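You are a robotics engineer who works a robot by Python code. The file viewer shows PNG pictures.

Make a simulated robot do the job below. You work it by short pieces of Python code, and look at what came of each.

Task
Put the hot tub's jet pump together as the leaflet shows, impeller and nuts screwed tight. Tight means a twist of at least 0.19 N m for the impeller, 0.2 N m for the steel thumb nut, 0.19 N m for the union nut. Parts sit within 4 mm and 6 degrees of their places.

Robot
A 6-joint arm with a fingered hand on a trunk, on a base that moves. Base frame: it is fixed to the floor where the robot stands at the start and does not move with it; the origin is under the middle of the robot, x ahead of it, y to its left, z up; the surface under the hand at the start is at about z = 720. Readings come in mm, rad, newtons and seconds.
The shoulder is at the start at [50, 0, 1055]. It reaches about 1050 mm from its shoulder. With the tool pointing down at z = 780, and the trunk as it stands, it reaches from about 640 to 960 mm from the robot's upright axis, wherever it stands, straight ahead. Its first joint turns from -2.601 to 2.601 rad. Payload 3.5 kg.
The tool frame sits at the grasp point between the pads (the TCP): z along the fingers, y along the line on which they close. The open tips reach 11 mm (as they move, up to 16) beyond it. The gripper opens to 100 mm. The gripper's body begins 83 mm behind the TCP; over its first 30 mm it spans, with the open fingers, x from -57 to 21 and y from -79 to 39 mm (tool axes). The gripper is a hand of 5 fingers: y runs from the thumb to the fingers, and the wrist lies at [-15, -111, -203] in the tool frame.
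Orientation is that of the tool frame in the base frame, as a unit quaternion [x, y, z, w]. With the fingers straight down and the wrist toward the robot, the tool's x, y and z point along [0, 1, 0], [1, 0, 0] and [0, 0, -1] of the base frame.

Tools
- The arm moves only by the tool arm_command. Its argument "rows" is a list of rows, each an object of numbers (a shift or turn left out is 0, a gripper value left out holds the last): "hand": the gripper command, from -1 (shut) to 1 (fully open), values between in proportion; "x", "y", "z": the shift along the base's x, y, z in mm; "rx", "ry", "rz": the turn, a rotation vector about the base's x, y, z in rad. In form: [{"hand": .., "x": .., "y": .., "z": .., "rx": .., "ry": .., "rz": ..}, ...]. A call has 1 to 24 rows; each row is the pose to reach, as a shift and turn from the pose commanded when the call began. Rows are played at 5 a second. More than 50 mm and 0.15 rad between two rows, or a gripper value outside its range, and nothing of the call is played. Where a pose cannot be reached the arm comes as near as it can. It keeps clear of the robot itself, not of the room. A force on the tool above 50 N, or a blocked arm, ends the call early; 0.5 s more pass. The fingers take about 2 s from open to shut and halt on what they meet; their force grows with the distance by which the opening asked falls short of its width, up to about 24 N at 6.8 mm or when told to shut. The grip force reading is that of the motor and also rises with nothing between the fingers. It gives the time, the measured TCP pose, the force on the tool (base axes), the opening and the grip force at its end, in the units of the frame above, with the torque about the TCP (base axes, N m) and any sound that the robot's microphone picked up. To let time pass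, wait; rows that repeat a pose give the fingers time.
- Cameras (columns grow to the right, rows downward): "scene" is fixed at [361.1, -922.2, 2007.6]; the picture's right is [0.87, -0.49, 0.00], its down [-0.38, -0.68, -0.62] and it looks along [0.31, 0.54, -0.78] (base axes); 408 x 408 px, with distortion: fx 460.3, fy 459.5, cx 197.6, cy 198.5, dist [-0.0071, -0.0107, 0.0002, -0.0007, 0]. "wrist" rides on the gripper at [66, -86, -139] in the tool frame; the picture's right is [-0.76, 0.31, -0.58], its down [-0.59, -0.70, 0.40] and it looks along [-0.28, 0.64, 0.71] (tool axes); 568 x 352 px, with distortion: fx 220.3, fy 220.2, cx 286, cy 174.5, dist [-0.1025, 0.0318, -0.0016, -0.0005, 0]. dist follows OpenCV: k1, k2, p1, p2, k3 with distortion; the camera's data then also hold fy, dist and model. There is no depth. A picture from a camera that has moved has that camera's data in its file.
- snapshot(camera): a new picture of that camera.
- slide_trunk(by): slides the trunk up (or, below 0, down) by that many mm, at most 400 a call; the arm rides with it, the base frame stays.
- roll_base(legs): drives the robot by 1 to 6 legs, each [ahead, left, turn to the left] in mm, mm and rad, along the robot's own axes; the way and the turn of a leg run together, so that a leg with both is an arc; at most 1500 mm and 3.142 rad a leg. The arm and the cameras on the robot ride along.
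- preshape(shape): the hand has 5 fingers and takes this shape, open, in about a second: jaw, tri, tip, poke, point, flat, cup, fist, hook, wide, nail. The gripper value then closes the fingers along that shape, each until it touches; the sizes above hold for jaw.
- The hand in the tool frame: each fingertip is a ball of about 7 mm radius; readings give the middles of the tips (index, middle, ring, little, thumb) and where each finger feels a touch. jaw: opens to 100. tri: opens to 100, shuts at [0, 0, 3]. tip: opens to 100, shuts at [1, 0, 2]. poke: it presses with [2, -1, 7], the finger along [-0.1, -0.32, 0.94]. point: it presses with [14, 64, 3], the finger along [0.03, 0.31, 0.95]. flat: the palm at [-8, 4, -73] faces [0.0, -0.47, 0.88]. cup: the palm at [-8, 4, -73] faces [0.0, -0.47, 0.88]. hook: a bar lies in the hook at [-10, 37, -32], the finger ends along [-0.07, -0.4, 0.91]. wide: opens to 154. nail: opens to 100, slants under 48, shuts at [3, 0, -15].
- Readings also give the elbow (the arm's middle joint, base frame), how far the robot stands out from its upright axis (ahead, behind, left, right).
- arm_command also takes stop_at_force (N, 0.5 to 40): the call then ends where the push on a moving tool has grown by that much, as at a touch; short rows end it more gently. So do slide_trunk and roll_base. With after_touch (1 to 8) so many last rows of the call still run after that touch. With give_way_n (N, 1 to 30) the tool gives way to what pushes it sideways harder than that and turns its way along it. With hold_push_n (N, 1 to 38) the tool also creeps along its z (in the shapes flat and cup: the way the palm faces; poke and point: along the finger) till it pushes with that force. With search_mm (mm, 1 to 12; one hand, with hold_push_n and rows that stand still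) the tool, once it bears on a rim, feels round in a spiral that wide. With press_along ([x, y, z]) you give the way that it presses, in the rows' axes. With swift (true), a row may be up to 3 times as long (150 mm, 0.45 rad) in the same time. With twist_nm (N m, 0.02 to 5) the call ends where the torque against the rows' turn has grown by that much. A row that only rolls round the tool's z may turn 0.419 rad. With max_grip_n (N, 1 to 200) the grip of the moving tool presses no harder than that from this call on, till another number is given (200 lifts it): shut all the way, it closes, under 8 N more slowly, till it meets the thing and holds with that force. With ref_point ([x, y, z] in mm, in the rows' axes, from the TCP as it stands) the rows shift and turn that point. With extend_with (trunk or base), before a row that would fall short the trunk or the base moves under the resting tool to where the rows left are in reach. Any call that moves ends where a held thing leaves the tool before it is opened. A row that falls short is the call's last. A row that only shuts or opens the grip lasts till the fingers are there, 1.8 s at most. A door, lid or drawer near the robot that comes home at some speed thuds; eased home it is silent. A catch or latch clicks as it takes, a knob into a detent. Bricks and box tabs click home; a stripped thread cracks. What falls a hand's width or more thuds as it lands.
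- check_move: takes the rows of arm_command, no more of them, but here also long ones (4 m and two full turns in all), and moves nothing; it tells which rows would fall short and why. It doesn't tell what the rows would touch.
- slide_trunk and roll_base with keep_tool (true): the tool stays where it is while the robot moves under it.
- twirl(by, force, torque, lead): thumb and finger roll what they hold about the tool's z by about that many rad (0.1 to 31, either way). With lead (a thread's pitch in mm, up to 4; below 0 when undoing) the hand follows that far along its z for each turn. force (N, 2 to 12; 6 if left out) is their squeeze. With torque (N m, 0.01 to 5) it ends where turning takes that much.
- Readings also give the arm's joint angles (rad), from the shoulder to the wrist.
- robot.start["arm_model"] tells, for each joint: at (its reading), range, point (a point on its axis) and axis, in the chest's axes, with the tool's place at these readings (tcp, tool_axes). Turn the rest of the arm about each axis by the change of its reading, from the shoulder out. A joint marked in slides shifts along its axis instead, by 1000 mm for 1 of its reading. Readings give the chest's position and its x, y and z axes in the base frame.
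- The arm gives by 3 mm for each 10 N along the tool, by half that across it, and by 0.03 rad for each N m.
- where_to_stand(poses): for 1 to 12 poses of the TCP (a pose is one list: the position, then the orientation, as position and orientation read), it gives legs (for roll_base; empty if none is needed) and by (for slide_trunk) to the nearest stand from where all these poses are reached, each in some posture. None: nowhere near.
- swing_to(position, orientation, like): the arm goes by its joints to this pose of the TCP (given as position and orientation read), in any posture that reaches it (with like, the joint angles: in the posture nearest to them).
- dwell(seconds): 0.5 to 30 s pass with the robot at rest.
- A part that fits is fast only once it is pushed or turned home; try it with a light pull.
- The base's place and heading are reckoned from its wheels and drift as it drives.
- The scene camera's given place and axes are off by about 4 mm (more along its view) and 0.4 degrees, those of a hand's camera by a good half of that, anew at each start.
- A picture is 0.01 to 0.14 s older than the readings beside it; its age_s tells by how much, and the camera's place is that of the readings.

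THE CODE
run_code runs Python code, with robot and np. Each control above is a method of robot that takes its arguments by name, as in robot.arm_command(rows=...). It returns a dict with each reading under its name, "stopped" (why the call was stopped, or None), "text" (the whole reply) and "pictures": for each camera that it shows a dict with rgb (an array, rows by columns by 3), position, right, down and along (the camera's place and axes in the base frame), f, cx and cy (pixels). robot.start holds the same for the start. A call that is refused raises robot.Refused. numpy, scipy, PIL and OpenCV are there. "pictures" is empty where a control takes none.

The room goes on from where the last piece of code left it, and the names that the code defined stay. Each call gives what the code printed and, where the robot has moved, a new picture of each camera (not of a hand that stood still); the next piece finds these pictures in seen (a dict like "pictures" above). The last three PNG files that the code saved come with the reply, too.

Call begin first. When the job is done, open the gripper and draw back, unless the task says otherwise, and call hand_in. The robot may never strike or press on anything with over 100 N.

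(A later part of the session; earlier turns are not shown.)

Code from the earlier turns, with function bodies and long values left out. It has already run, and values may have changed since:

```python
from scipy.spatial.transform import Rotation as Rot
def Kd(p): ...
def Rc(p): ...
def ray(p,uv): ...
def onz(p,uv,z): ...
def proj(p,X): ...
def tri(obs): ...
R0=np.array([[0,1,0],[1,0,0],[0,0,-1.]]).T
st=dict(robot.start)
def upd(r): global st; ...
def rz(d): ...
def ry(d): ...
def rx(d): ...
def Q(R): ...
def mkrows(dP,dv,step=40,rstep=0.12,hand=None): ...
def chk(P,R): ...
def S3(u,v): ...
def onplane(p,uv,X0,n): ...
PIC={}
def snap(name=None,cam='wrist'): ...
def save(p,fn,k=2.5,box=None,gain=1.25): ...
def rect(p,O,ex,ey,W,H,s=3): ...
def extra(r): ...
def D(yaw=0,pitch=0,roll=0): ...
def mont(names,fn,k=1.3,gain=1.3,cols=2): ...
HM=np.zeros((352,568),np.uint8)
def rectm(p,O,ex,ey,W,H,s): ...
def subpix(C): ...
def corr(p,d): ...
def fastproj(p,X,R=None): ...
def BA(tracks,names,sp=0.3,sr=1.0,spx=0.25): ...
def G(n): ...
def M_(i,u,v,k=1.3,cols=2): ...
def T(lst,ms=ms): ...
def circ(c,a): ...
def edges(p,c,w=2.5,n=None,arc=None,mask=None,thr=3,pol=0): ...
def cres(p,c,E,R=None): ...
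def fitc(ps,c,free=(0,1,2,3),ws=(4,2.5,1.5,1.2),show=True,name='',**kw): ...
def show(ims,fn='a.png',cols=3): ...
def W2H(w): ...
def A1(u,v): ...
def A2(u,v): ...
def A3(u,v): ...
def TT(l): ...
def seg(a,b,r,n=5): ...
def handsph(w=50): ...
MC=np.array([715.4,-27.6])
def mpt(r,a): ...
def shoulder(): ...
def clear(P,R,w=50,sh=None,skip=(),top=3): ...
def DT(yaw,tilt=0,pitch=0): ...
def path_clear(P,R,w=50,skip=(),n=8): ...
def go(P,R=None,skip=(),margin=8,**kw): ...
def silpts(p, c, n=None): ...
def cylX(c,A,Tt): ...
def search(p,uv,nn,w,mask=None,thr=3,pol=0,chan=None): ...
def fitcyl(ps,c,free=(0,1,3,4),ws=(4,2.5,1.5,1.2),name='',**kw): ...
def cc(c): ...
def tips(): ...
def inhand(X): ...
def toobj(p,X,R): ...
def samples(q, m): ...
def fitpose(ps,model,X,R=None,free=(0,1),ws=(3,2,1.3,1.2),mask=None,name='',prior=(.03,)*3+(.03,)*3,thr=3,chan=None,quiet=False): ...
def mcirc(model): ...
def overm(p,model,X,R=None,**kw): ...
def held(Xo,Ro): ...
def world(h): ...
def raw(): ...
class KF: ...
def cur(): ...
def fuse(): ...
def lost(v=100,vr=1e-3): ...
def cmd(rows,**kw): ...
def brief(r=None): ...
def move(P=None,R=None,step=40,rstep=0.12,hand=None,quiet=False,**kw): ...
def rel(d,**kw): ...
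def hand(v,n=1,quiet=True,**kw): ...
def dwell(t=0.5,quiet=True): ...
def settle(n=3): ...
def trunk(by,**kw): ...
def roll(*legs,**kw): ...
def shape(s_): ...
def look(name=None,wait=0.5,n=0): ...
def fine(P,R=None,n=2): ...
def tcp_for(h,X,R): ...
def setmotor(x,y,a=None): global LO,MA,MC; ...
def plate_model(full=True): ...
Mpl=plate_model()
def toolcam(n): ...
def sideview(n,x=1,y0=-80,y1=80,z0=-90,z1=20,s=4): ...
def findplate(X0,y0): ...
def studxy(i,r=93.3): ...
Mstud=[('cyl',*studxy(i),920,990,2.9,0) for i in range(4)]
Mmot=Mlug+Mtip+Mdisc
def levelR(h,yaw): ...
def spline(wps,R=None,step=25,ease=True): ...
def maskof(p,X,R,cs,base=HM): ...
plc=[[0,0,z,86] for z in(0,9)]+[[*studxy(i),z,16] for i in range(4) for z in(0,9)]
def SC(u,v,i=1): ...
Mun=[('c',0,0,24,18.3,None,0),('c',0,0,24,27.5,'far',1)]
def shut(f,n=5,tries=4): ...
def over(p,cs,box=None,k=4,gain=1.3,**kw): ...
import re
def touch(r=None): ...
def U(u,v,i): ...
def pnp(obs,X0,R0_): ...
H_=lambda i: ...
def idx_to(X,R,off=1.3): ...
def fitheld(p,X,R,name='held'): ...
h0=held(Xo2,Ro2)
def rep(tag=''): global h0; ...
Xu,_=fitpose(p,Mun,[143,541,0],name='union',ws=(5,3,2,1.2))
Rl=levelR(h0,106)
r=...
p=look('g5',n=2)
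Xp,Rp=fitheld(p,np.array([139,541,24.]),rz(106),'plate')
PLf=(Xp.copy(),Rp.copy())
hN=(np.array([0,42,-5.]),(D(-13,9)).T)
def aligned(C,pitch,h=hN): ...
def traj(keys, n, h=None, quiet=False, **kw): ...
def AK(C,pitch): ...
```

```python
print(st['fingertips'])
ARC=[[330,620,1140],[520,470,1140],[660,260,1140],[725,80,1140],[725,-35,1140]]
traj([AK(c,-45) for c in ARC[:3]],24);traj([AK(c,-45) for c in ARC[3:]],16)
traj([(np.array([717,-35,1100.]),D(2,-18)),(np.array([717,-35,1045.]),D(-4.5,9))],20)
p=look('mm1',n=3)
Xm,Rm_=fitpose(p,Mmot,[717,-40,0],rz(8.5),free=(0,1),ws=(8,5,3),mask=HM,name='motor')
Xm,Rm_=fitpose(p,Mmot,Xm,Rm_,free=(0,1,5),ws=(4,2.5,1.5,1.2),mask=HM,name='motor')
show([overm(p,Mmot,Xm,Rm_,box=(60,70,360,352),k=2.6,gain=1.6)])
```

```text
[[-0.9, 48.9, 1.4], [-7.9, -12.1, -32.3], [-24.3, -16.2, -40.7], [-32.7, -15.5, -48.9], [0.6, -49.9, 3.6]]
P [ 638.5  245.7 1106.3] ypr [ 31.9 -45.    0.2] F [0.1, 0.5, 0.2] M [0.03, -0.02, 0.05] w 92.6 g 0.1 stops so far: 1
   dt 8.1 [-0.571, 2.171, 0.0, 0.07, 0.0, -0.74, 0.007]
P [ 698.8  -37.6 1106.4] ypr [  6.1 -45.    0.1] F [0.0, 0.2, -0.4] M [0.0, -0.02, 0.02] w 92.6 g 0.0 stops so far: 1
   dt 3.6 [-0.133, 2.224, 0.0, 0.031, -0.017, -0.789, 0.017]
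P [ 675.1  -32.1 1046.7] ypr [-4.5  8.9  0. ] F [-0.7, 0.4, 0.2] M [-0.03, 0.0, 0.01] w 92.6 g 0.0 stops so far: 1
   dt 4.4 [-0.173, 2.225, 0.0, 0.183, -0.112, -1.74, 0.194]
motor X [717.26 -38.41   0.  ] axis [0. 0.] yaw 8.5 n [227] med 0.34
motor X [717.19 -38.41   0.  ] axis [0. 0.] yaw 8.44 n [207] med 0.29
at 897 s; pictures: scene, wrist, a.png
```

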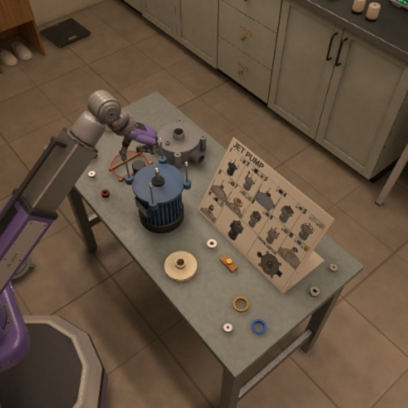

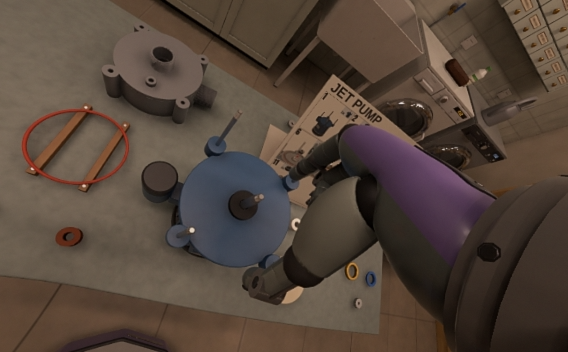

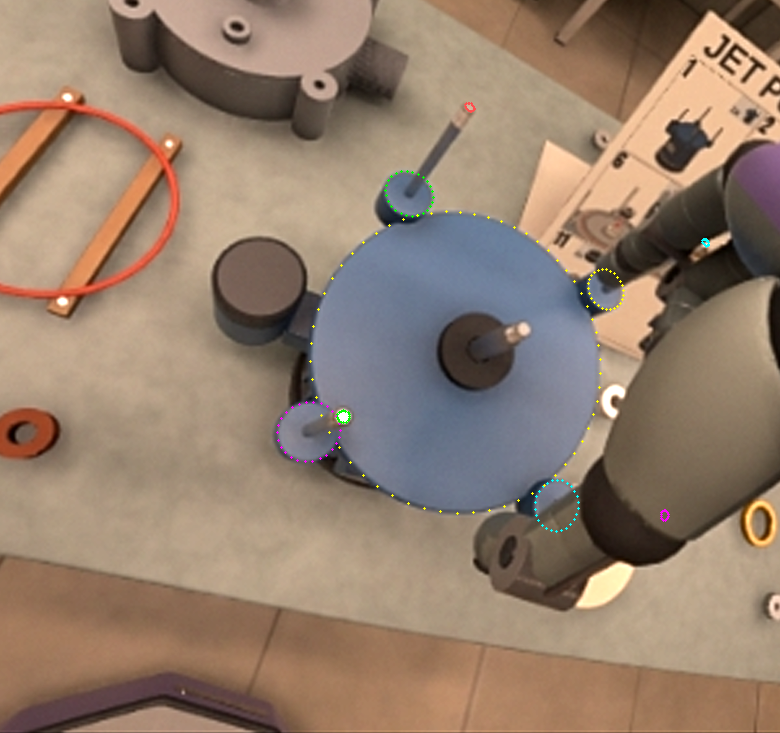

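```python
setmotor(717.2,-38.4,8.45)
move(tcp_for(hN,[*MC,1012],D(-4.5,9)),D(-4.5,9),step=15);p2=look('mm2',n=3)
Xm,Rm_=fitpose([p2],Mmot,Xm,Rm_,free=(0,1,5),ws=(2.5,1.5,1.2),mask=HM,name='motor')
Xm,Rm_=fitpose([p,p2],Mmot+Mstud[:3],Xm,Rm_,free=(0,1,2,5),ws=(2.5,1.5,1.2),mask=HM,name='motor')
traj([(np.array([717,-35,1100.]),D(2,-18)),AK(ARC[-1],-45)],14,quiet=True)
traj([AK(c,-45) for c in ARC[::-1][1:3]],18,quiet=True);traj([AK(ARC[0],-45),AK([138,700,1130],-45)],18,quiet=True)
traj([AK([138,700,800],-45)],14,quiet=True);traj([AK([138,700,500],-45)],14,quiet=True)
trunk(-306)
traj([AK([138,650,160],-18),AK([138,580,110],9)],16)
```

```text
P [ 675.1  -35.  1013.5] ypr [-4.5  9.  -0. ] F [0.4, -0.4, 0.2] M [0.0, -0.02, -0.01] w 92.6 g 0.0 stops so far: 1
motor X [717.53 -38.42   0.  ] axis [0. 0.] yaw 8.49 n [194] med 0.28
motor X [718.04 -38.32  -1.3 ] axis [0. 0.] yaw 8.6 n [286, 297] med 0.19
Traceback (most recent call last):
  File "code94", line 7, in <module>
    traj([AK(c,-45) for c in ARC[::-1][1:3]],18,quiet=True);traj([AK(ARC[0],-45),AK([138,700,1130],-45)],18,quiet=True)
                                                            ~~~~^^^^^^^^^^^^^^^^^^^^^^^^^^^^^^^^^^^^^^^^^^^^^^^^^^^^^^^
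  File "code92", line 19, in traj
    t0=st['time'];r=cmd(rows,**kw)
                    ~~~^^^^^^^^^^^
  File "code31", line 22, in cmd
    r=upd(robot.arm_command(rows=rows,**kw));q=rows[-1]
          ~~~~~~~~~~~~~~~~~^^^^^^^^^^^^^^^^
Refused: row 6 steps farther than a row can; nothing moved
at 914 s; pictures: scene, wrist
```

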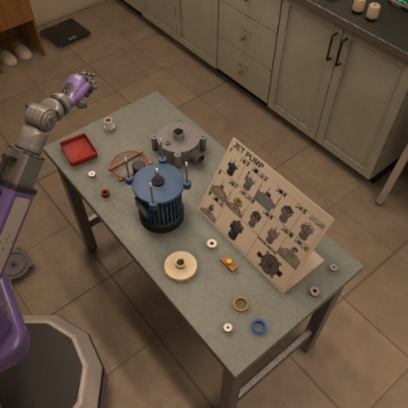

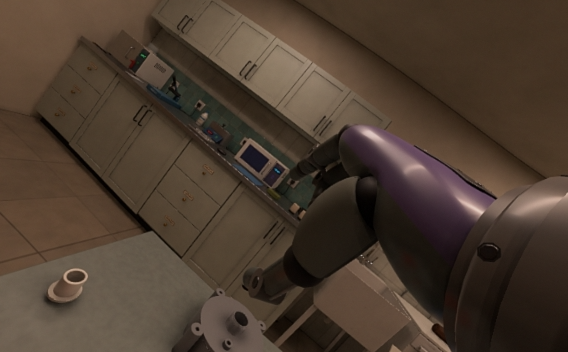

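```python
setmotor(717.6,-38.4,8.5)
traj([AK(c,-45) for c in[ARC[1],ARC[0],[138,700,1130]]],24,quiet=True)
traj([AK([138,700,800],-45)],16,quiet=True);traj([AK([138,700,500],-45)],16,quiet=True)
trunk(-306)
traj([AK([138,650,160],-18),AK([138,580,110],9)],16)
hand(W2H(70),3);hand(W2H(85),5);ft=np.array(st['fingertips']);print(st['gripper_width'],ft[[0,4]])
Xp,Rp=PLf;Rg=D(104.3-13,8.5)
go(idx_to(Xp+[0,0,50],Rg),Rg,step=25);p=look('g6',n=3)
Xp,Rp=fitpose(p,Mpl,Xp,rz(104.3),free=(0,1,5),name='plate',mask=HM,ws=(4,2,1.2))
```

```text
P [135.3 675.3 161.8] ypr [ 84.8 -44.6  -0.1] F [-0.8, 1.5, 0.4] M [0.0, -0.03, 0.02] w 92.6 g 0.1 stops so far: 1
chest [24.9, -127.3, 554.5]
P [132.6 537.2 111.1] ypr [83.4  8.8 -0.1] F [0.5, 0.6, -0.1] M [-0.03, -0.05, -0.01] w 92.6 g 0.0 stops so far: 1
   dt 3.6 [-1.473, 1.204, 0.0, 0.148, -0.009, -0.707, 0.014]
84.6 [[  0.3  49.    0.9]
 [ -0.5 -49.8   2.1]]
P [139.8 493.5  84.4] ypr [91.3  8.5 -0.1] F [-0.1, 0.1, -0.2] M [-0.01, -0.04, 0.02] w 84.6 g 0.0 stops so far: 1
plate X [137.62 543.36  26.36] axis [0. 0.] yaw 104.44 n [145] med 0.19
at 946 s; pictures: scene, wrist
```

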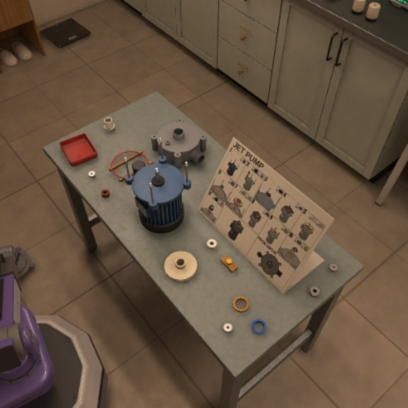

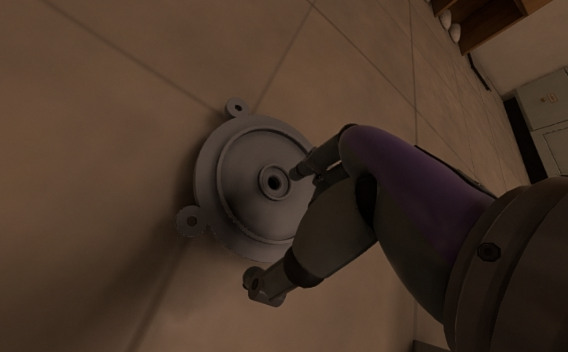

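```python
hand(W2H(81),5);ft=np.array(st['fingertips']);print(st['gripper_width'],ft[[0,4]])
move(idx_to(Xp+[0,0,20],Rg,1.0),Rg,step=8)
r=rel([0,0,-29],step=1.3,stop_at_force=3.5);dwell(0.5,quiet=False);print((tips()[[0,4]]-Xp))
```

```text
80.9 [[  0.9  46.8   1.4]
 [  0.1 -47.4   2.7]]
P [139.7 496.2  54.7] ypr [91.3  8.5 -0. ] F [-0.2, 0.0, 0.7] M [-0.04, 0.05, -0.03] w 81.5 g 0.1 stops so far: 1
P [139.8 496.1  25.8] ypr [91.2  8.5  0. ] F [0.5, -0.7, 1.9] M [0.13, 0.03, -0.07] w 89.3 g 0.0 touch: [[5.4, 44.8, -14.3], -, -, -, -] | stops so far: 1
P [139.8 496.   25.8] ypr [91.2  8.6  0. ] F [0.9, 0.4, 1.5] M [0.07, 0.02, -0.01] w 66.5 g 0.1 mean force: [1.23, -0.03, 2.35] | touch: [[4.9, 42.3, -13.3], -, -, -, -] | stops so far: 1
[[  0.47  -3.58  -9.85]
 [  3.1  -94.62   3.85]]
at 955 s; pictures: scene, wrist
```

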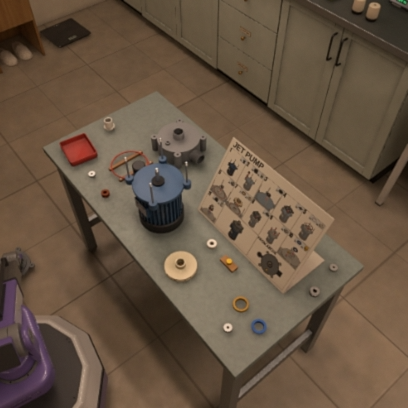

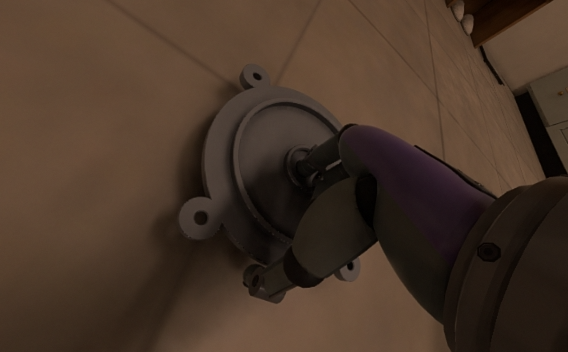

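```python
shut(24,tries=5);hand(-1,2,max_grip_n=200);print(st['fingertips'][0],st['fingertips'][4])
p=look('g7');Xo,Ro=fitheld(p,Xp+[0,-3,0],Rp);h0=held(Xo,Ro);print(h0[0])
C=world(h0)[0];R=cur()[1]
traj([(C+[0,0,25],R)],10,h0,quiet=True);rep('up')
traj([(C+[0,50,40],R)],14,h0,quiet=True);rep('fwd')
traj([(C+[0,50,70],R)],10,h0,quiet=True);p=rep('up')
```

```text
P [139.8 495.9  25.8] ypr [91.2  8.6  0.1] F [-0.5, -1.1, 0.3] M [-0.05, -0.02, -0.01] w 63.8 g 24.1 mean force: [-0.11, -0.1, 0.14] | touch: [[-0.1, 29.1, -4.8], -, -, -, [-0.7, -44.1, 1.9]] | stops so far: 1
[5.9, 31.1, 4.3] [-2.7, -49.1, 2.4]
held X [136.88 539.68  23.35] axis [2.8 1.9] yaw 104.79 n [93] med 0.18
[ 2.01 43.31 -4.2 ]
up 962.9 [ 2.7 40.7 -6.6] [11.1 -3.5 -1.9] 59.5 23.6 [[3.0, 28.8, -3.4], -, -, -, [6.1, -44.9, 2.8]]
fwd 966.4 [ 3.2 43.  -4.9] [ 6.  -3.4 -6.3] 59.0 23.9 [[2.6, 29.0, -3.7], -, -, -, [0.6, -45.2, 1.9]]
up 969.0 [ 3.  43.1 -4.7] [ 5.1 -3.6 -6.2] 59.0 23.9 [[2.9, 28.4, -4.0], -, -, -, [2.4, -45.3, 3.4]]
at 969 s; pictures: scene, wrist
```

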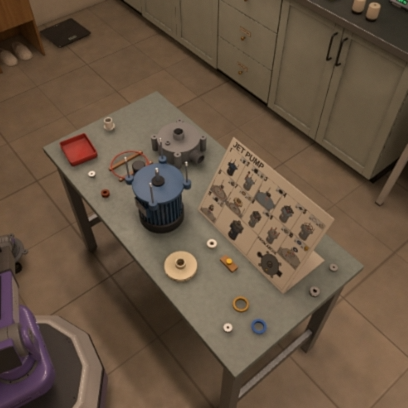

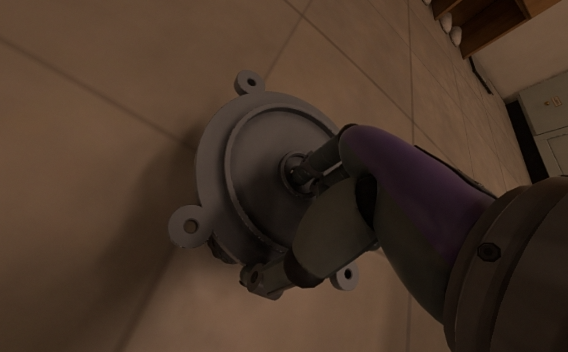

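```python
def score(p,model,X,R,mask=None):
    q=toobj(p,X,R);n=0
    for m in model:
        Y,uv,nn=samples(q,m);ok,E=search(q,uv,nn,1.2,pol=m[6],mask=mask);d=np.abs(((E-uv[ok])*nn[ok]).sum(1));n+=(d<0.5).sum()*(3 if m[4]<6 else 1)
    return n
def multistart(p,model,X,R,dX=((0,0,0),),dyaw=(0,),free=(0,1,2,3,4,5),**kw):
    best=None
    for d in dX:
        for a in dyaw:
            X1,R1=fitpose(p,model,X+np.array(d),R@rz(a),free=free,ws=(4,2.5,1.5,1.2),quiet=True,**kw);sc_=score(p,model,X1,R1,kw.get('mask'))
            if best is None or sc_>best[0]: best=(sc_,X1,R1)
    print('score',best[0]);return best[1:]
for n in('g7','hh'):
    p=G(n);P,R=PIC[n]['tcp']
    Xo,Ro=multistart(p,Mpl,P+R@[4,36,-4],R@D(-13,7).T,dX=[(0,0,0),(3,0,0),(-3,0,0)],dyaw=(-6,-3,0,3,6))
    h=(R.T@(Xo-P),R.T@Ro);print(h[0],Rot.from_matrix(R0@h[1]).as_euler('ZYX',degrees=True))
h0=h
show([overm(p,Mpl,Xo,Ro,size=600,pad=15,gain=2.5)])
```

```text
score 234
[ 6.97 35.5  -7.02] [15.36 -8.77 -2.64]
score 244
[ 3.75 36.76 -5.08] [12.74 -7.81 -4.1 ]
at 969 s; pictures: a.png
```

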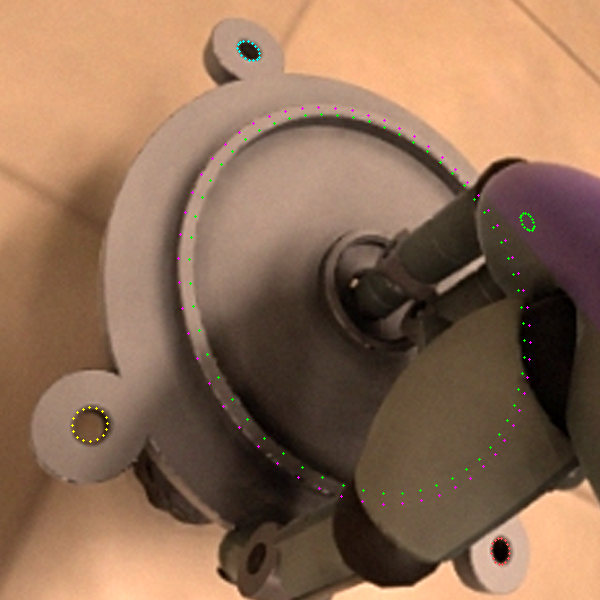

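```python
def rep(tag=''):
    global h0
    p=look('hh',0.5);X,R=world(h0);X1,R1=fitpose(p,Mpl,X,R,free=(0,1,2,3,4,5),ws=(4,2.5,1.5,1.2),quiet=True)
    if score(p,Mpl,X1,R1)<200: X1,R1=multistart(p,Mpl,X,R,dX=[(0,0,0),(3,0,0),(-3,0,0),(0,3,0),(0,-3,0)],dyaw=(-4,0,4))
    h0=held(X1,R1)
    print(tag,st['time'],h0[0].round(1),Rot.from_matrix(R0@h0[1]).as_euler('ZYX',degrees=True).round(1),st['gripper_width'],st['grip_force'],touch());return p
rel([0,60,-40],step=12,quiet=True);rep()
for i,d in enumerate([(0,0,50),(0,0,-50),(-80,30,0),(80,-30,0)]):
    r=rel(d,step=25,quiet=True)
    if r['stopped']: break
    p=rep(i)
```

```text
971.5 [ 3.9 36.2 -5.6] [13.3 -7.5 -4.4] 59.0 24.1 [[3.3, 28.9, -3.5], -, -, -, [1.0, -44.5, 2.8]]
0 972.7 [ 3.8 36.5 -5.3] [13.2 -7.6 -4.5] 59.0 24.1 [[3.2, 29.3, -4.2], -, -, -, [0.4, -44.5, 2.6]]
1 974.2 [ 3.9 36.9 -5.1] [13.3 -7.6 -4.5] 59.0 24.2 [[3.0, 29.0, -3.4], -, -, -, [1.4, -44.9, 3.4]]
2 976.0 [ 3.8 36.4 -5.4] [13.2 -7.6 -4.5] 59.0 24.2 [[3.3, 28.5, -4.9], -, -, -, [0.6, -45.2, 3.2]]
3 977.6 [ 3.7 36.7 -5. ] [12.1 -7.7 -4. ] 59.0 23.9 [[2.7, 28.8, -3.7], -, -, -, [2.6, -44.8, 2.9]]
at 978 s; pictures: scene, wrist
```

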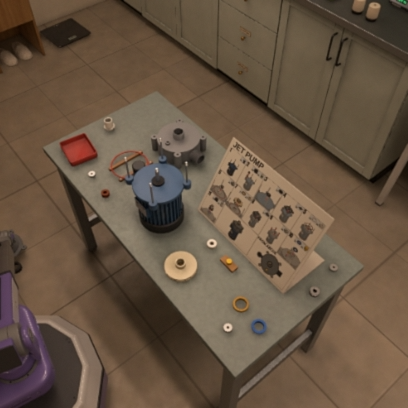

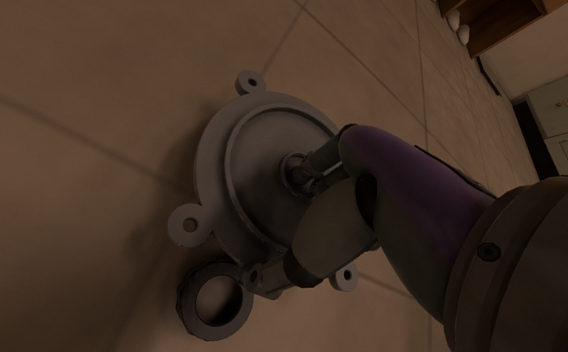

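```python
def AK(C,pitch): return (np.array(C,float),aligned(C,pitch,h0)[1])
traj([AK([138,660,90],9)],10,h0,quiet=True)
traj([AK([138,680,130],-15),AK([138,700,180],-40)],24,h0);rep()
for i,d in enumerate([(0,0,60),(0,0,-50)]):
    r=rel(d,step=25,quiet=True)
    if r['stopped']: break
    p=rep(i)
```

```text
P [139.2 674.9 152.3] ypr [ 84.4 -40.   -0.1] F [0.2, -0.2, -4.2] M [-0.05, -0.06, -0.01] w 58.8 g 23.7 touch: [[3.6, 29.5, -4.7], -, -, -, [1.8, -45.0, 2.5]] | stops so far: 1
   dt 5.3 [-1.482, 1.079, 0.0, 0.19, 0.0, 0.265, -0.003]
 985.9 [ 3.6 37.3 -5.3] [13.2 -8.2 -5.4] 58.8 24.0 [[3.0, 29.3, -3.6], -, -, -, [2.4, -45.1, 2.4]]
0 987.4 [ 3.7 37.2 -5.4] [13.2 -8.2 -5.4] 58.8 24.6 [[3.0, 28.7, -3.8], -, -, -, [1.3, -44.8, 2.9]]
1 989.2 [ 3.6 37.3 -5.3] [13.2 -8.1 -5.4] 58.8 23.7 [[3.6, 29.0, -3.8], -, -, -, [1.6, -45.3, 2.7]]
at 989 s; pictures: scene, wrist
```

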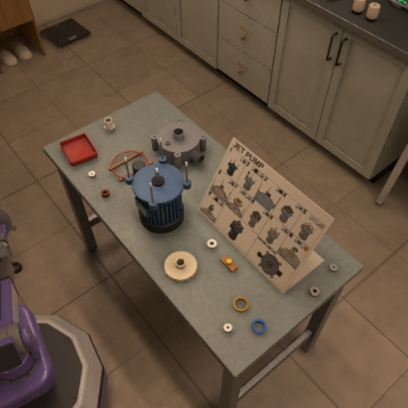

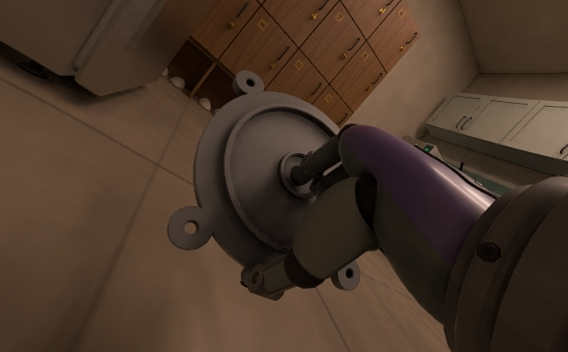

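```python
def ok(r):
    if r['stopped']: raise Exception('stopped')
ok(trunk(306));rep('trunk')
assert h0[0][2]<-2
ok(traj([AK([138,700,810],-40)],22,h0,quiet=True));rep('z800')
ok(traj([AK([138,700,1130],-40)],22,h0,quiet=True));rep('z1130')
assert h0[0][2]<-2
ok(traj([AK(c,-40) for c in ARC[:2]],24,h0,quiet=True));rep('arc1')
ok(traj([AK(c,-40) for c in ARC[2:3]],18,h0,quiet=True))
ok(traj([AK(c,-40) for c in ARC[3:]],20,h0));rep('arc2')
```

```text
P [138.5 674.8 468.6] ypr [ 84.8 -39.9  -0.6] F [-0.4, -0.7, -3.4] M [-0.08, 0.01, 0.01] w 58.8 g 23.8 touch: [[3.3, 28.7, -3.6], -, -, -, [2.0, -44.9, 2.3]] | stops so far: 1
chest [24.2, -124.5, 859.3]
trunk 994.0 [ 3.7 37.  -5.5] [13.2 -8.1 -5.5] 58.8 24.5 [[2.6, 29.1, -4.3], -, -, -, [1.0, -45.4, 2.7]]
z800 999.6 [ 3.7 36.9 -5.5] [13.1 -8.1 -5.7] 58.8 24.3 [[2.9, 29.2, -4.0], -, -, -, [1.4, -44.6, 1.0]]
z1130 1004.9 [ 3.7 36.5 -5.8] [12.9 -7.9 -5.5] 58.8 24.5 [[3.3, 27.3, -4.1], -, -, -, [1.8, -45.0, 3.4]]
arc1 1011.3 [ 3.7 36.4 -6.1] [13.  -8.1 -5.6] 58.8 24.0 [[2.9, 28.0, -5.2], -, -, -, [1.8, -44.6, 2.5]]
P [ 701.8  -41.3 1112.5] ypr [  5.6 -40.   -0.1] F [0.9, -0.7, -3.6] M [-0.01, 0.05, 0.02] w 58.5 g 23.4 touch: [[3.9, 27.9, -5.1], -, -, -, [2.1, -44.8, 3.3]] | stops so far: 1
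   dt 4.3 [-0.131, 2.251, 0.0, 0.054, -0.031, -0.902, 0.023]
arc2 1020.0 [ 3.8 36.5 -6.3] [13.5 -8.2 -5.5] 58.5 23.7 [[3.4, 28.0, -5.4], -, -, -, [0.8, -44.6, 2.5]]
at 1020 s; pictures: scene, wrist
```

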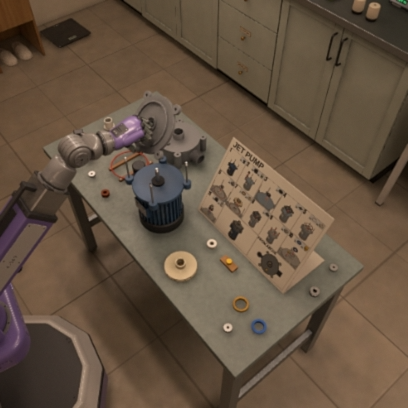

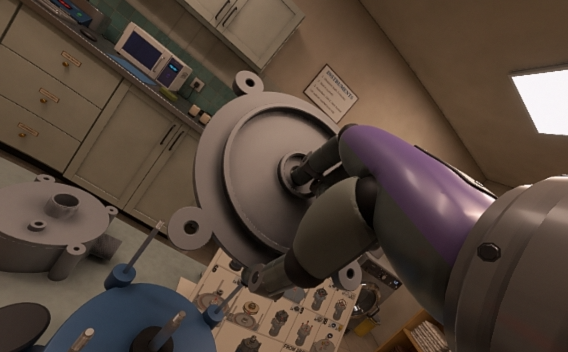

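```python
Rl=levelR(h0,8.5);print(Rot.from_matrix(Rl@R0.T).as_euler('ZYX',degrees=True))
ok(traj([(np.array([*MC,1092.]),D(1,-15,2)),(np.array([*MC,1026.]),Rl)],24,h0));p=rep('level')
Xo,Ro=world(h0);print('plate',Xo,(Ro[:2,2]*57.3).round(1),np.degrees(np.arctan2(Ro[1,0],Ro[0,0])))
mk=maskof(p,Xo,Ro,plc)
Xm,Rm_=fitpose(p,Mmot+Mstud,[*MC,-0.5],rz(8.5),free=(0,1,5),ws=(2.5,1.5,1.2),mask=mk,name='motor')
show([overm(p,Mmot,Xm,Rm_,box=(100,70,380,330),k=2.8,gain=1.6),overm(p,Mpl,Xo,Ro,box=(100,70,380,330),k=2.8,gain=1.6)])
```

```text
[-4.34  9.24  3.48]
P [ 680.6  -38.8 1025.4] ypr [-4.3  9.2  3.4] F [-0.7, -0.6, -3.3] M [-0.02, 0.09, 0.0] w 58.4 g 24.6 touch: [[2.1, 28.7, -5.0], -, -, -, [2.4, -45.6, 2.8]] | stops so far: 1
   dt 5.1 [-0.138, 2.196, 0.0, 0.173, -0.051, -1.707, 0.209]
level 1025.6 [ 3.8 36.3 -5.8] [12.6 -7.5 -5.3] 58.4 23.9 [[3.3, 28.5, -5.2], -, -, -, [2.2, -45.1, 3.3]]
plate [ 717.69  -38.09 1025.49] [0.6 0.2] 7.664123680860774
motor X [717.22 -38.56  -0.5 ] axis [0. 0.] yaw 7.37 n [34] med 0.13
at 1026 s; pictures: scene, wrist, a.png
```

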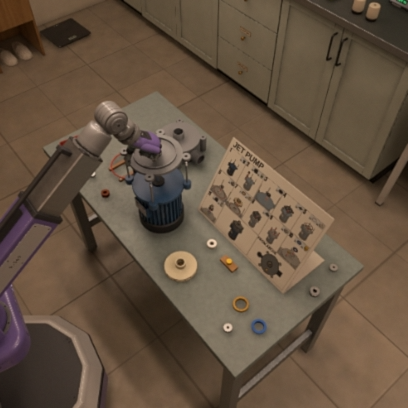

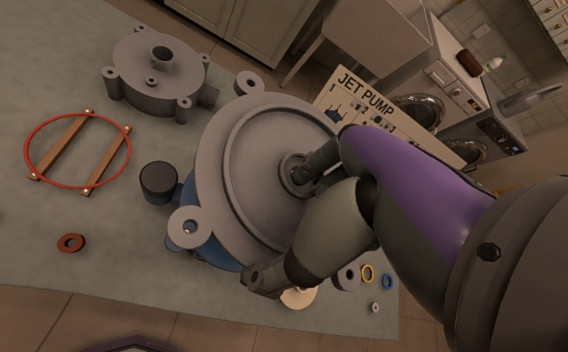

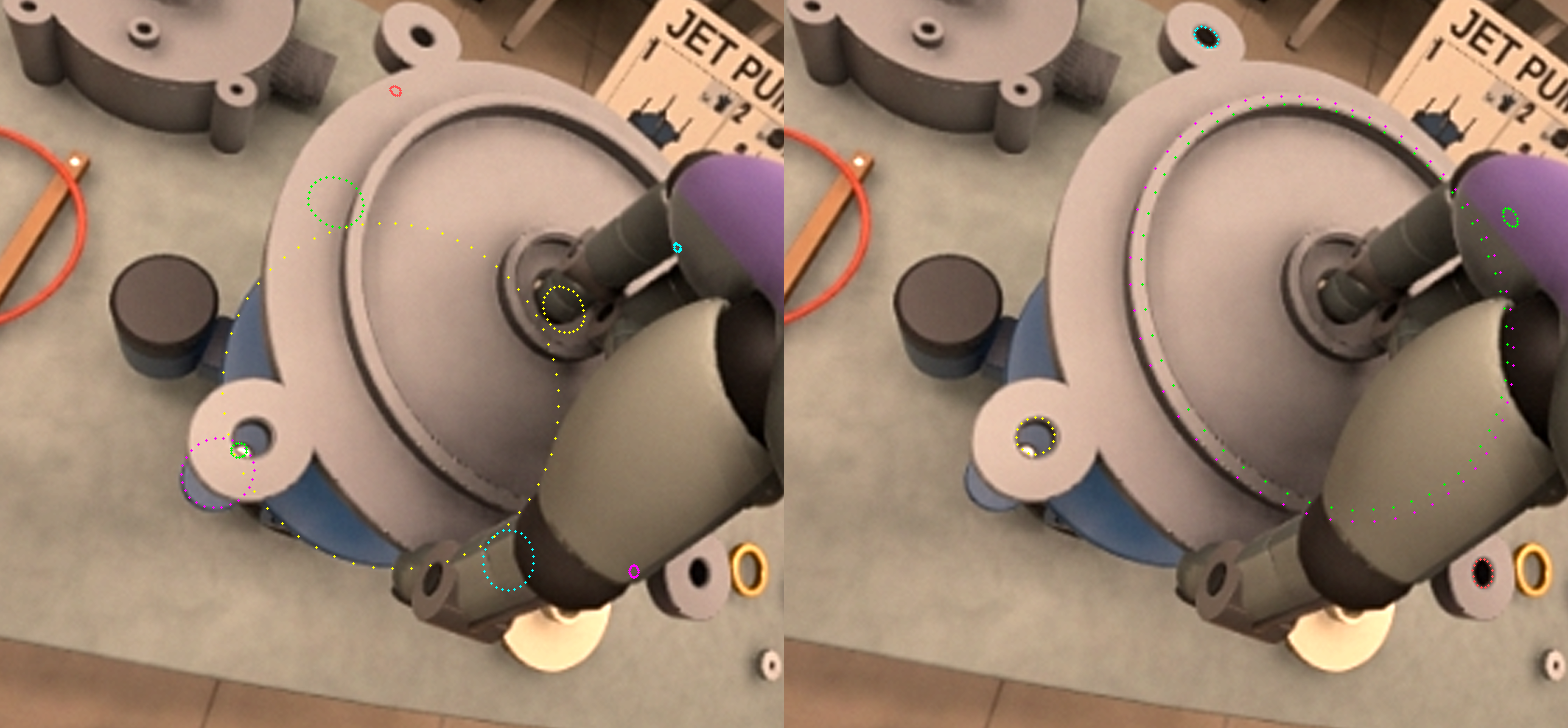

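```python
def pstate():
    Xo,Ro=world(h0);y=np.degrees(np.arctan2(Ro[1,0],Ro[0,0]));print('plate',Xo,(Ro[:2,2]*57.3).round(1),round(y,2));return Xo,y
for k in range(4):
    Rl=levelR(h0,8.5);ok(move(tcp_for(h0,[*MC,1009],Rl),Rl,step=4,rstep=0.01,quiet=True));p=rep(k);Xo,y=pstate()
    if np.linalg.norm(Xo[:2]-MC)<0.6 and abs(y-8.5)<0.35: break
r=rel([0,0,-22],step=1,stop_at_force=2.5);dwell(0.5,quiet=False);p2=rep('down');pstate()
show([over(q,[],(150,60,380,310),k=3,gain=1.5) for q in(p,p2)])
```

```text
0 1027.5 [ 3.8 36.1 -5.8] [13.3 -7.6 -5.3] 58.4 24.9 [[2.8, 29.3, -5.2], -, -, -, [2.3, -45.0, 2.2]]
plate [ 717.32  -38.57 1008.96] [-0.  -0.1] 9.07
1 1028.7 [ 3.8 36.1 -5.9] [13.2 -7.6 -5.3] 58.4 24.0 [[3.1, 28.8, -6.0], -, -, -, [2.3, -45.0, 2.6]]
plate [ 717.35  -38.35 1009.01] [ 0.1 -0. ] 8.56
P [680.6 -39.2 986.3] ypr [-4.   8.7  3.5] F [-0.7, -0.5, -3.8] M [-0.05, 0.11, -0.01] w 58.4 g 24.4 touch: [[2.7, 29.8, -4.7], -, -, -, [2.6, -45.3, 2.9]] | stops so far: 1
P [680.6 -39.3 986.2] ypr [-4.   8.7  3.5] F [-0.3, -0.9, -3.9] M [0.03, 0.1, 0.0] w 58.4 g 23.8 mean force: [-0.54, 0.11, -2.98] | touch: [[3.3, 29.7, -5.5], -, -, -, [2.6, -44.9, 3.7]] | stops so far: 1
down 1034.4 [ 3.9 36.  -5.9] [13.5 -7.6 -5. ] 58.4 23.8 [[3.2, 28.7, -4.7], -, -, -, [2.2, -45.3, 3.0]]
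plate [717.25 -38.34 986.79] [ 0.1 -0.4] 8.91
at 1034 s; pictures: scene, wrist, a.png
```

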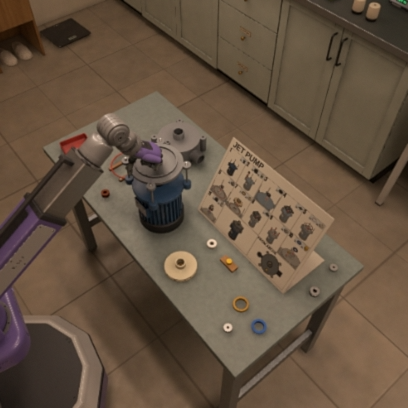

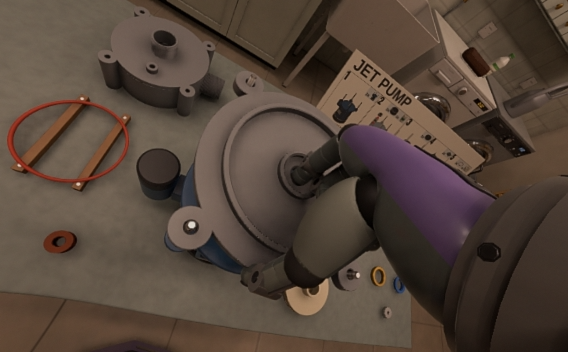

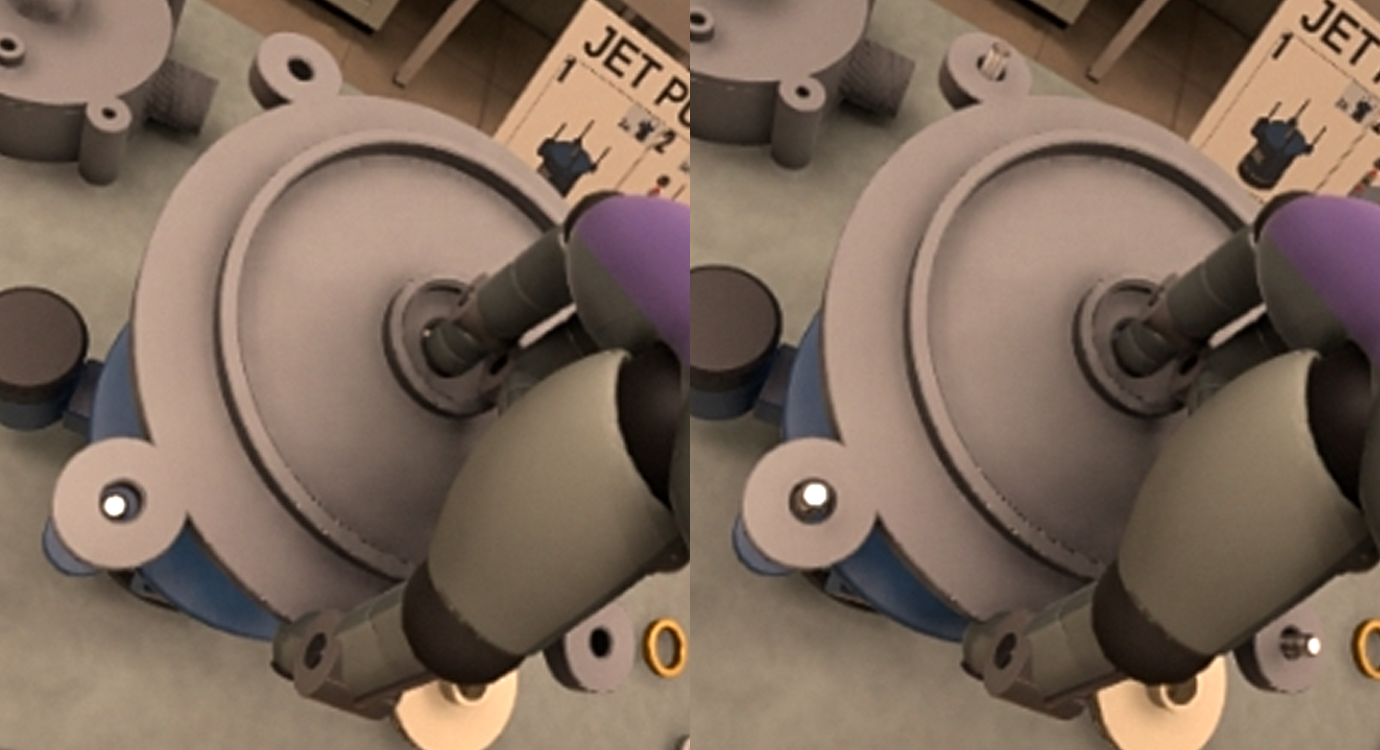

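```python
r=rel([0,0,-4],step=0.7,stop_at_force=2)
hand(-1,5,quiet=False,max_grip_n=9)
r=hand(W2H(77),5,quiet=False,max_grip_n=200)
p=look('pl2');dwell(0.5,quiet=False)
show([over(p,[],(130,60,380,330),k=3,gain=1.5)])
```

```text
P [680.6 -39.2 982.3] ypr [-4.   8.7  3.5] F [-0.2, 0.3, -2.9] M [0.01, 0.1, 0.0] w 58.4 g 24.4 touch: [[3.2, 28.7, -5.1], -, -, -, [1.5, -44.5, 2.3]] | stops so far: 1
P [680.5 -39.2 982.2] ypr [-4.   8.7  3.5] F [-1.5, 1.5, -2.6] M [0.01, 0.09, 0.01] w 60.6 g 9.0 mean force: [-0.7, 1.47, -3.35] | touch: [[1.7, 28.6, -4.7], -, -, -, [0.5, -43.4, 2.7]] | stops so far: 1
P [680.5 -39.3 982.1] ypr [-4.   8.7  3.5] F [-0.4, -0.1, 0.2] M [0.03, 0.03, 0.01] w 84.4 g 0.1 mean force: [-0.22, 0.56, -0.71] | stops so far: 1
P [680.5 -39.3 982.1] ypr [-4.   8.7  3.5] F [-1.3, 0.1, 1.1] M [0.02, 0.0, 0.0] w 84.2 g 0.0 mean force: [0.28, -0.35, -0.03] | stops so far: 1
at 1041 s; pictures: scene, wrist, a.png
```

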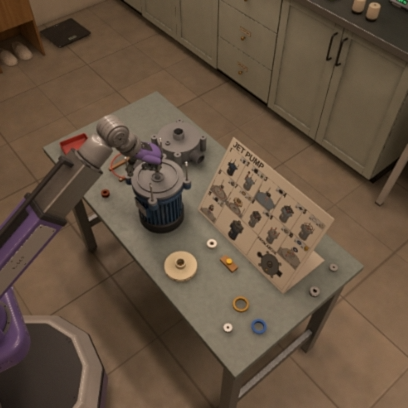

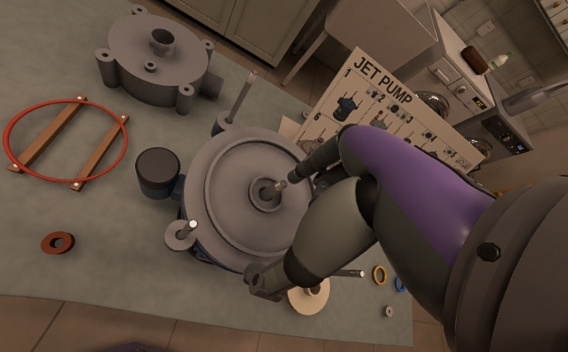

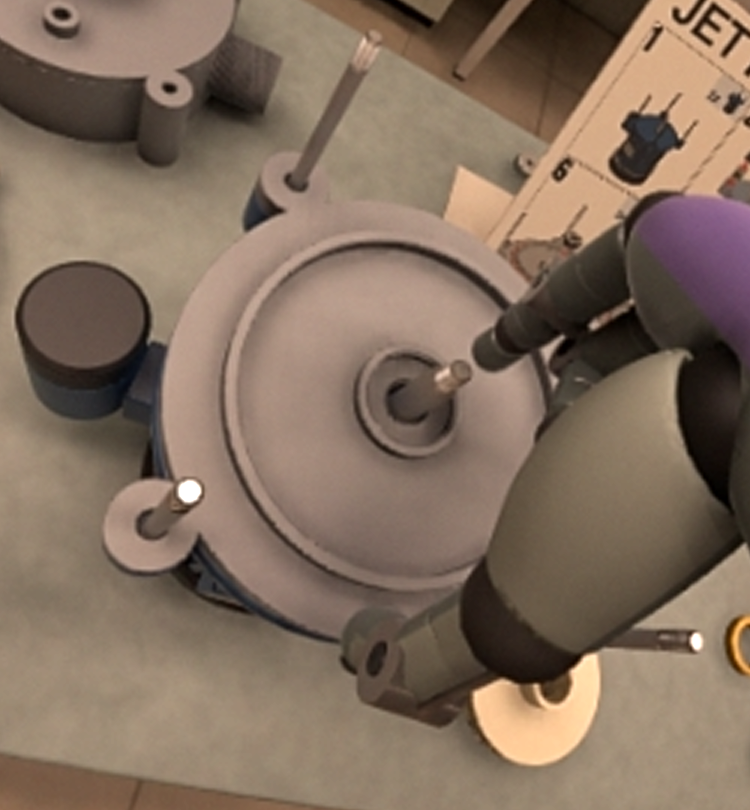

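```python
rel([0,0,45],step=15);go([720,-70,1050],D(-4));p2=look('pl3',n=2)
Xq,Rq=fitpose([G('pl2'),p2],Mpl[:2]+[('c',0,0,8.4,83,None,0),('c',0,0,13.5,20.3,'near',-1)],[*MC,914],rz(8.5),free=(0,1,2,3,4),name='plate seated',mask=HM)
go([660,260,1100],D(30));go([330,600,1100],D(65));go([140,600,900],D(85));go([140,600,600],D(85))
trunk(-306)
hand(W2H(34),3)
go([140,515,95],D(85));p=look('u5',n=2)
Xu,_=fitpose(p,Mun,[140,541,1.5],name='union',ws=(6,4,2,1.2))
show([overm(p2,Mpl,Xq,Rq,size=550,pad=15,gain=1.5),overm(p,Mun,Xu,size=450,pad=15,gain=2.5)])
```

```text
P [ 680.4  -39.2 1027. ] ypr [-4.   8.6  3.5] F [-0.8, -0.4, 0.4] M [0.01, 0.03, 0.03] w 84.1 g 0.0 stops so far: 1
P [ 719.7  -69.9 1050.2] ypr [-4.  0. -0.] F [-0.2, 1.1, 0.4] M [-0.02, 0.01, -0.01] w 84.1 g 0.2 stops so far: 1
plate seated X [716.93 -37.53 915.45] axis [-0.4 -0.7] yaw 8.5 n [217, 374] med 0.27
P [ 660.   260.5 1099.8] ypr [29.9  0.  -0. ] F [-0.1, 0.4, -0.8] M [0.01, -0.01, 0.0] w 84.1 g 0.1 stops so far: 1
P [ 330.2  599.5 1099.7] ypr [65.  0.  0.] F [0.6, 0.2, 0.5] M [0.0, -0.03, -0.06] w 84.1 g 0.2 stops so far: 1
P [139.9 599.7 899.8] ypr [84.9 -0.  -0.1] F [0.6, -1.4, -0.4] M [0.03, 0.01, 0.0] w 84.1 g 0.0 stops so far: 1
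P [140.  599.7 600.3] ypr [85.  -0.1  0.1] F [-0.3, -1.1, -0.4] M [0.03, 0.02, -0.01] w 84.1 g 0.0 stops so far: 1
P [141.6 599.6 295.4] ypr [85.  -0.2  0.2] F [0.0, -0.8, -0.3] M [-0.04, -0.02, 0.02] w 84.1 g 0.0 stops so far: 1
chest [25.0, -127.0, 555.2]
P [139.4 515.4  94.7] ypr [84.9 -0.  -0. ] F [0.9, 0.0, 0.1] M [0.01, 0.02, -0.03] w 34.5 g 0.1 stops so far: 1
union X [139.87 535.05   1.5 ] axis [0. 0.] yaw 0.0 n [132] med 0.18
at 1072 s; pictures: scene, wrist, a.png
```

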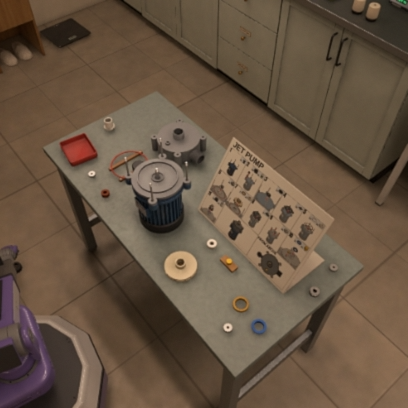

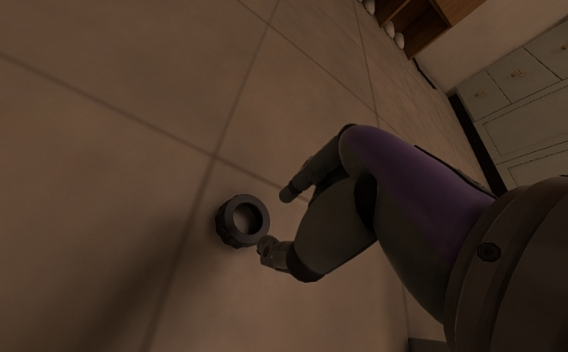

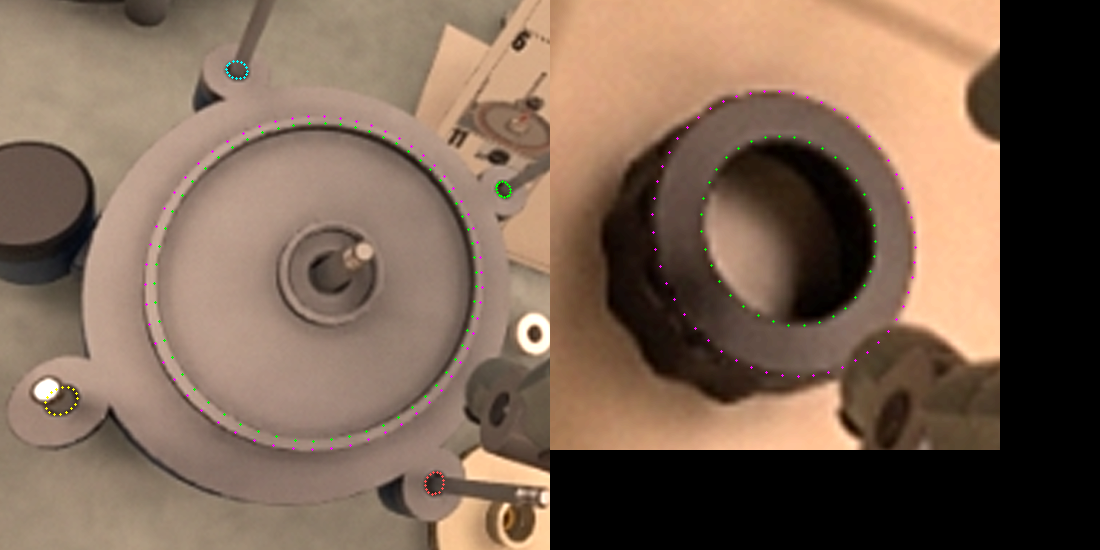

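```python
Rg=D(85);u=Rg@[0,-1,0]
C=np.array([*Xu[:2],13.5])+u*23
move(C-Rg@[0,0,3.5]+[0,0,25],Rg,step=15);move(C-Rg@[0,0,3.5],Rg,step=4,stop_at_force=3)
r=hand(-1,8,quiet=False,max_grip_n=200)
p=look('u6');Xo,Ro=fitpose(p,Mun,Xu,name='union',ws=(5,3,2,1.2));hU=held(Xo,Ro)
rel([0,0,20],step=5,quiet=True)
for d in[(0,0,40),(0,80,0),(0,0,-40),(0,-80,0)]:
    r=rel(d,step=30,quiet=True);print(r['gripper_width'],touch())
p2=look('u7');show([overm(p,Mun,Xo,size=400,pad=25,gain=2.5),overm(p2,Mun,*world(hU),size=400,pad=25,gain=2.5)])
```

```text
P [138.1 512.   41.9] ypr [85. -0. -0.] F [-0.7, -0.3, -0.2] M [0.02, 0.01, 0.03] w 34.5 g 0.1 stops so far: 1
P [137.8 512.1  17.1] ypr [85. -0. -0.] F [-0.1, -0.2, 0.1] M [-0.02, -0.02, 0.01] w 34.5 g 0.0 stops so far: 1
P [138. 512.  17.] ypr [85.  0. -0.] F [-0.1, -0.1, -0.1] M [-0.01, 0.02, -0.01] w 1.8 g 24.2 mean force: [0.07, -0.12, 0.09] | touch: [[0.6, 5.2, -0.1], -, -, -, [-0.1, -2.0, 1.0]] | stops so far: 1
union X [135.73 533.37   1.5 ] axis [0. 0.] yaw 0.0 n [43] med 0.45
0.6 [[3.4, 6.4, -0.1], -, -, -, [0.4, -0.9, 1.7]]
0.0 [[3.9, 3.4, -6.2], [-9.2, 3.6, -32.0], [-25.9, 18.5, -29.2], -, [4.7, -0.7, -7.0]]
0.0 [[4.5, 3.1, -4.9], [-8.7, 3.5, -31.5], [-26.5, 19.5, -29.2], -, [5.1, -0.3, -6.1]]
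0.0 [[10.5, 22.2, -43.3], [-9.1, 3.9, -31.7], [-27.4, 18.5, -28.9], -, [5.2, -0.2, -4.9]]
at 1085 s; pictures: scene, wrist, a.png
```

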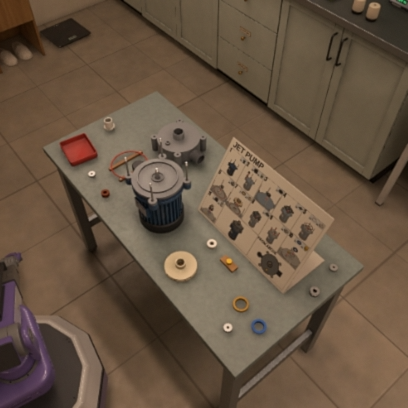

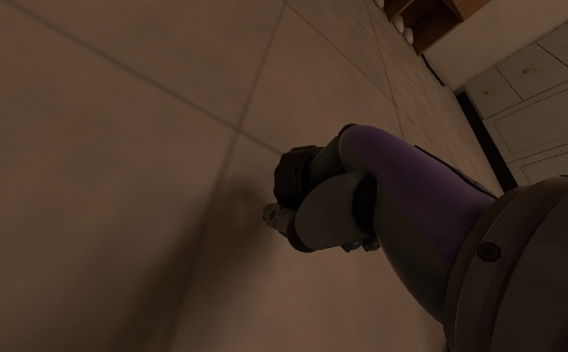

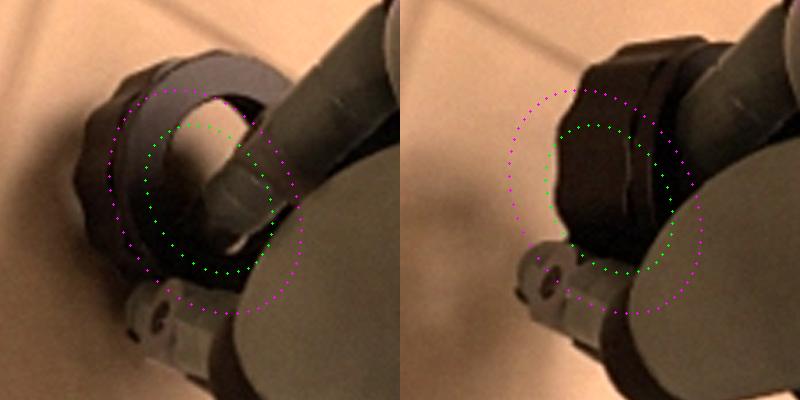

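```python
go([140,600,300],D(85),step=30)
ok(trunk(400));ok(trunk(170))
go([300,560,900],D(65),step=30);go([560,450,880],D(45),step=30)
go([760,400,800],D(35),step=25);p=look('u8')
print(st['fingertips'])
show([over(p,[],(100,60,400,330),k=2.5,gain=1.8)])
```

```text
P [139.9 600.  299.7] ypr [85.  0.  0.] F [-0.2, -0.1, 0.1] M [0.0, 0.0, -0.01] w 0.0 g 23.9 touch: [[5.5, 4.0, -11.7], [-9.1, 3.8, -31.8], [-27.3, 18.7, -29.4], -, [4.5, 0.0, -4.0]] | stops so far: 1
P [139.4 599.9 698.5] ypr [85.1  0.1  0.1] F [1.0, -1.0, -1.1] M [-0.04, -0.01, 0.0] w 0.0 g 23.4 touch: [[11.3, 22.7, -43.9], [-9.1, 4.0, -32.1], [-27.3, 18.1, -28.7], -, [4.0, 0.0, -6.3]] | stops so far: 1
chest [23.4, -125.5, 954.2]
P [139.2 600.6 868.8] ypr [85.1  0.1  0.1] F [0.1, -1.2, -1.0] M [0.01, -0.02, -0.02] w 0.0 g 24.1 touch: [[10.4, 22.1, -43.7], [-9.7, 3.4, -32.0], [-26.4, 19.2, -29.0], -, [3.5, 0.2, -6.7]] | stops so far: 1
chest [24.2, -125.0, 1121.2]
P [300.2 559.1 900.7] ypr [65.   0.1  0. ] F [0.6, 0.4, 0.1] M [-0.05, -0.01, -0.01] w 0.0 g 24.0 touch: [[11.1, 21.5, -43.8], [-8.8, 3.9, -31.9], [-27.5, 19.5, -28.7], -, [3.5, -0.3, -4.6]] | stops so far: 1
P [560.4 450.  880.4] ypr [44.9 -0.   0. ] F [0.2, -0.5, -0.2] M [0.01, 0.0, -0.02] w 0.0 g 24.4 touch: [[11.4, 21.7, -43.5], [-9.3, 3.7, -32.1], [-27.0, 18.5, -28.7], -, [3.9, -0.7, -4.3]] | stops so far: 1
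P [760.4 400.5 800. ] ypr [34.9  0.1  0. ] F [-0.2, -0.2, -0.5] M [-0.03, 0.03, 0.0] w 0.0 g 23.8 touch: [[11.3, 21.8, -44.0], [-10.1, 4.9, -32.1], [-26.9, 19.0, -28.4], -, [3.6, 0.2, -5.4]] | stops so far: 1
[[2.2, 3.4, 1.5], [-8.1, -15.5, -49.3], [-21.6, -18.8, -55.2], [-32.5, -17.1, -63.4], [5.1, -0.1, 2.3]]
at 1103 s; pictures: scene, wrist, a.png
```

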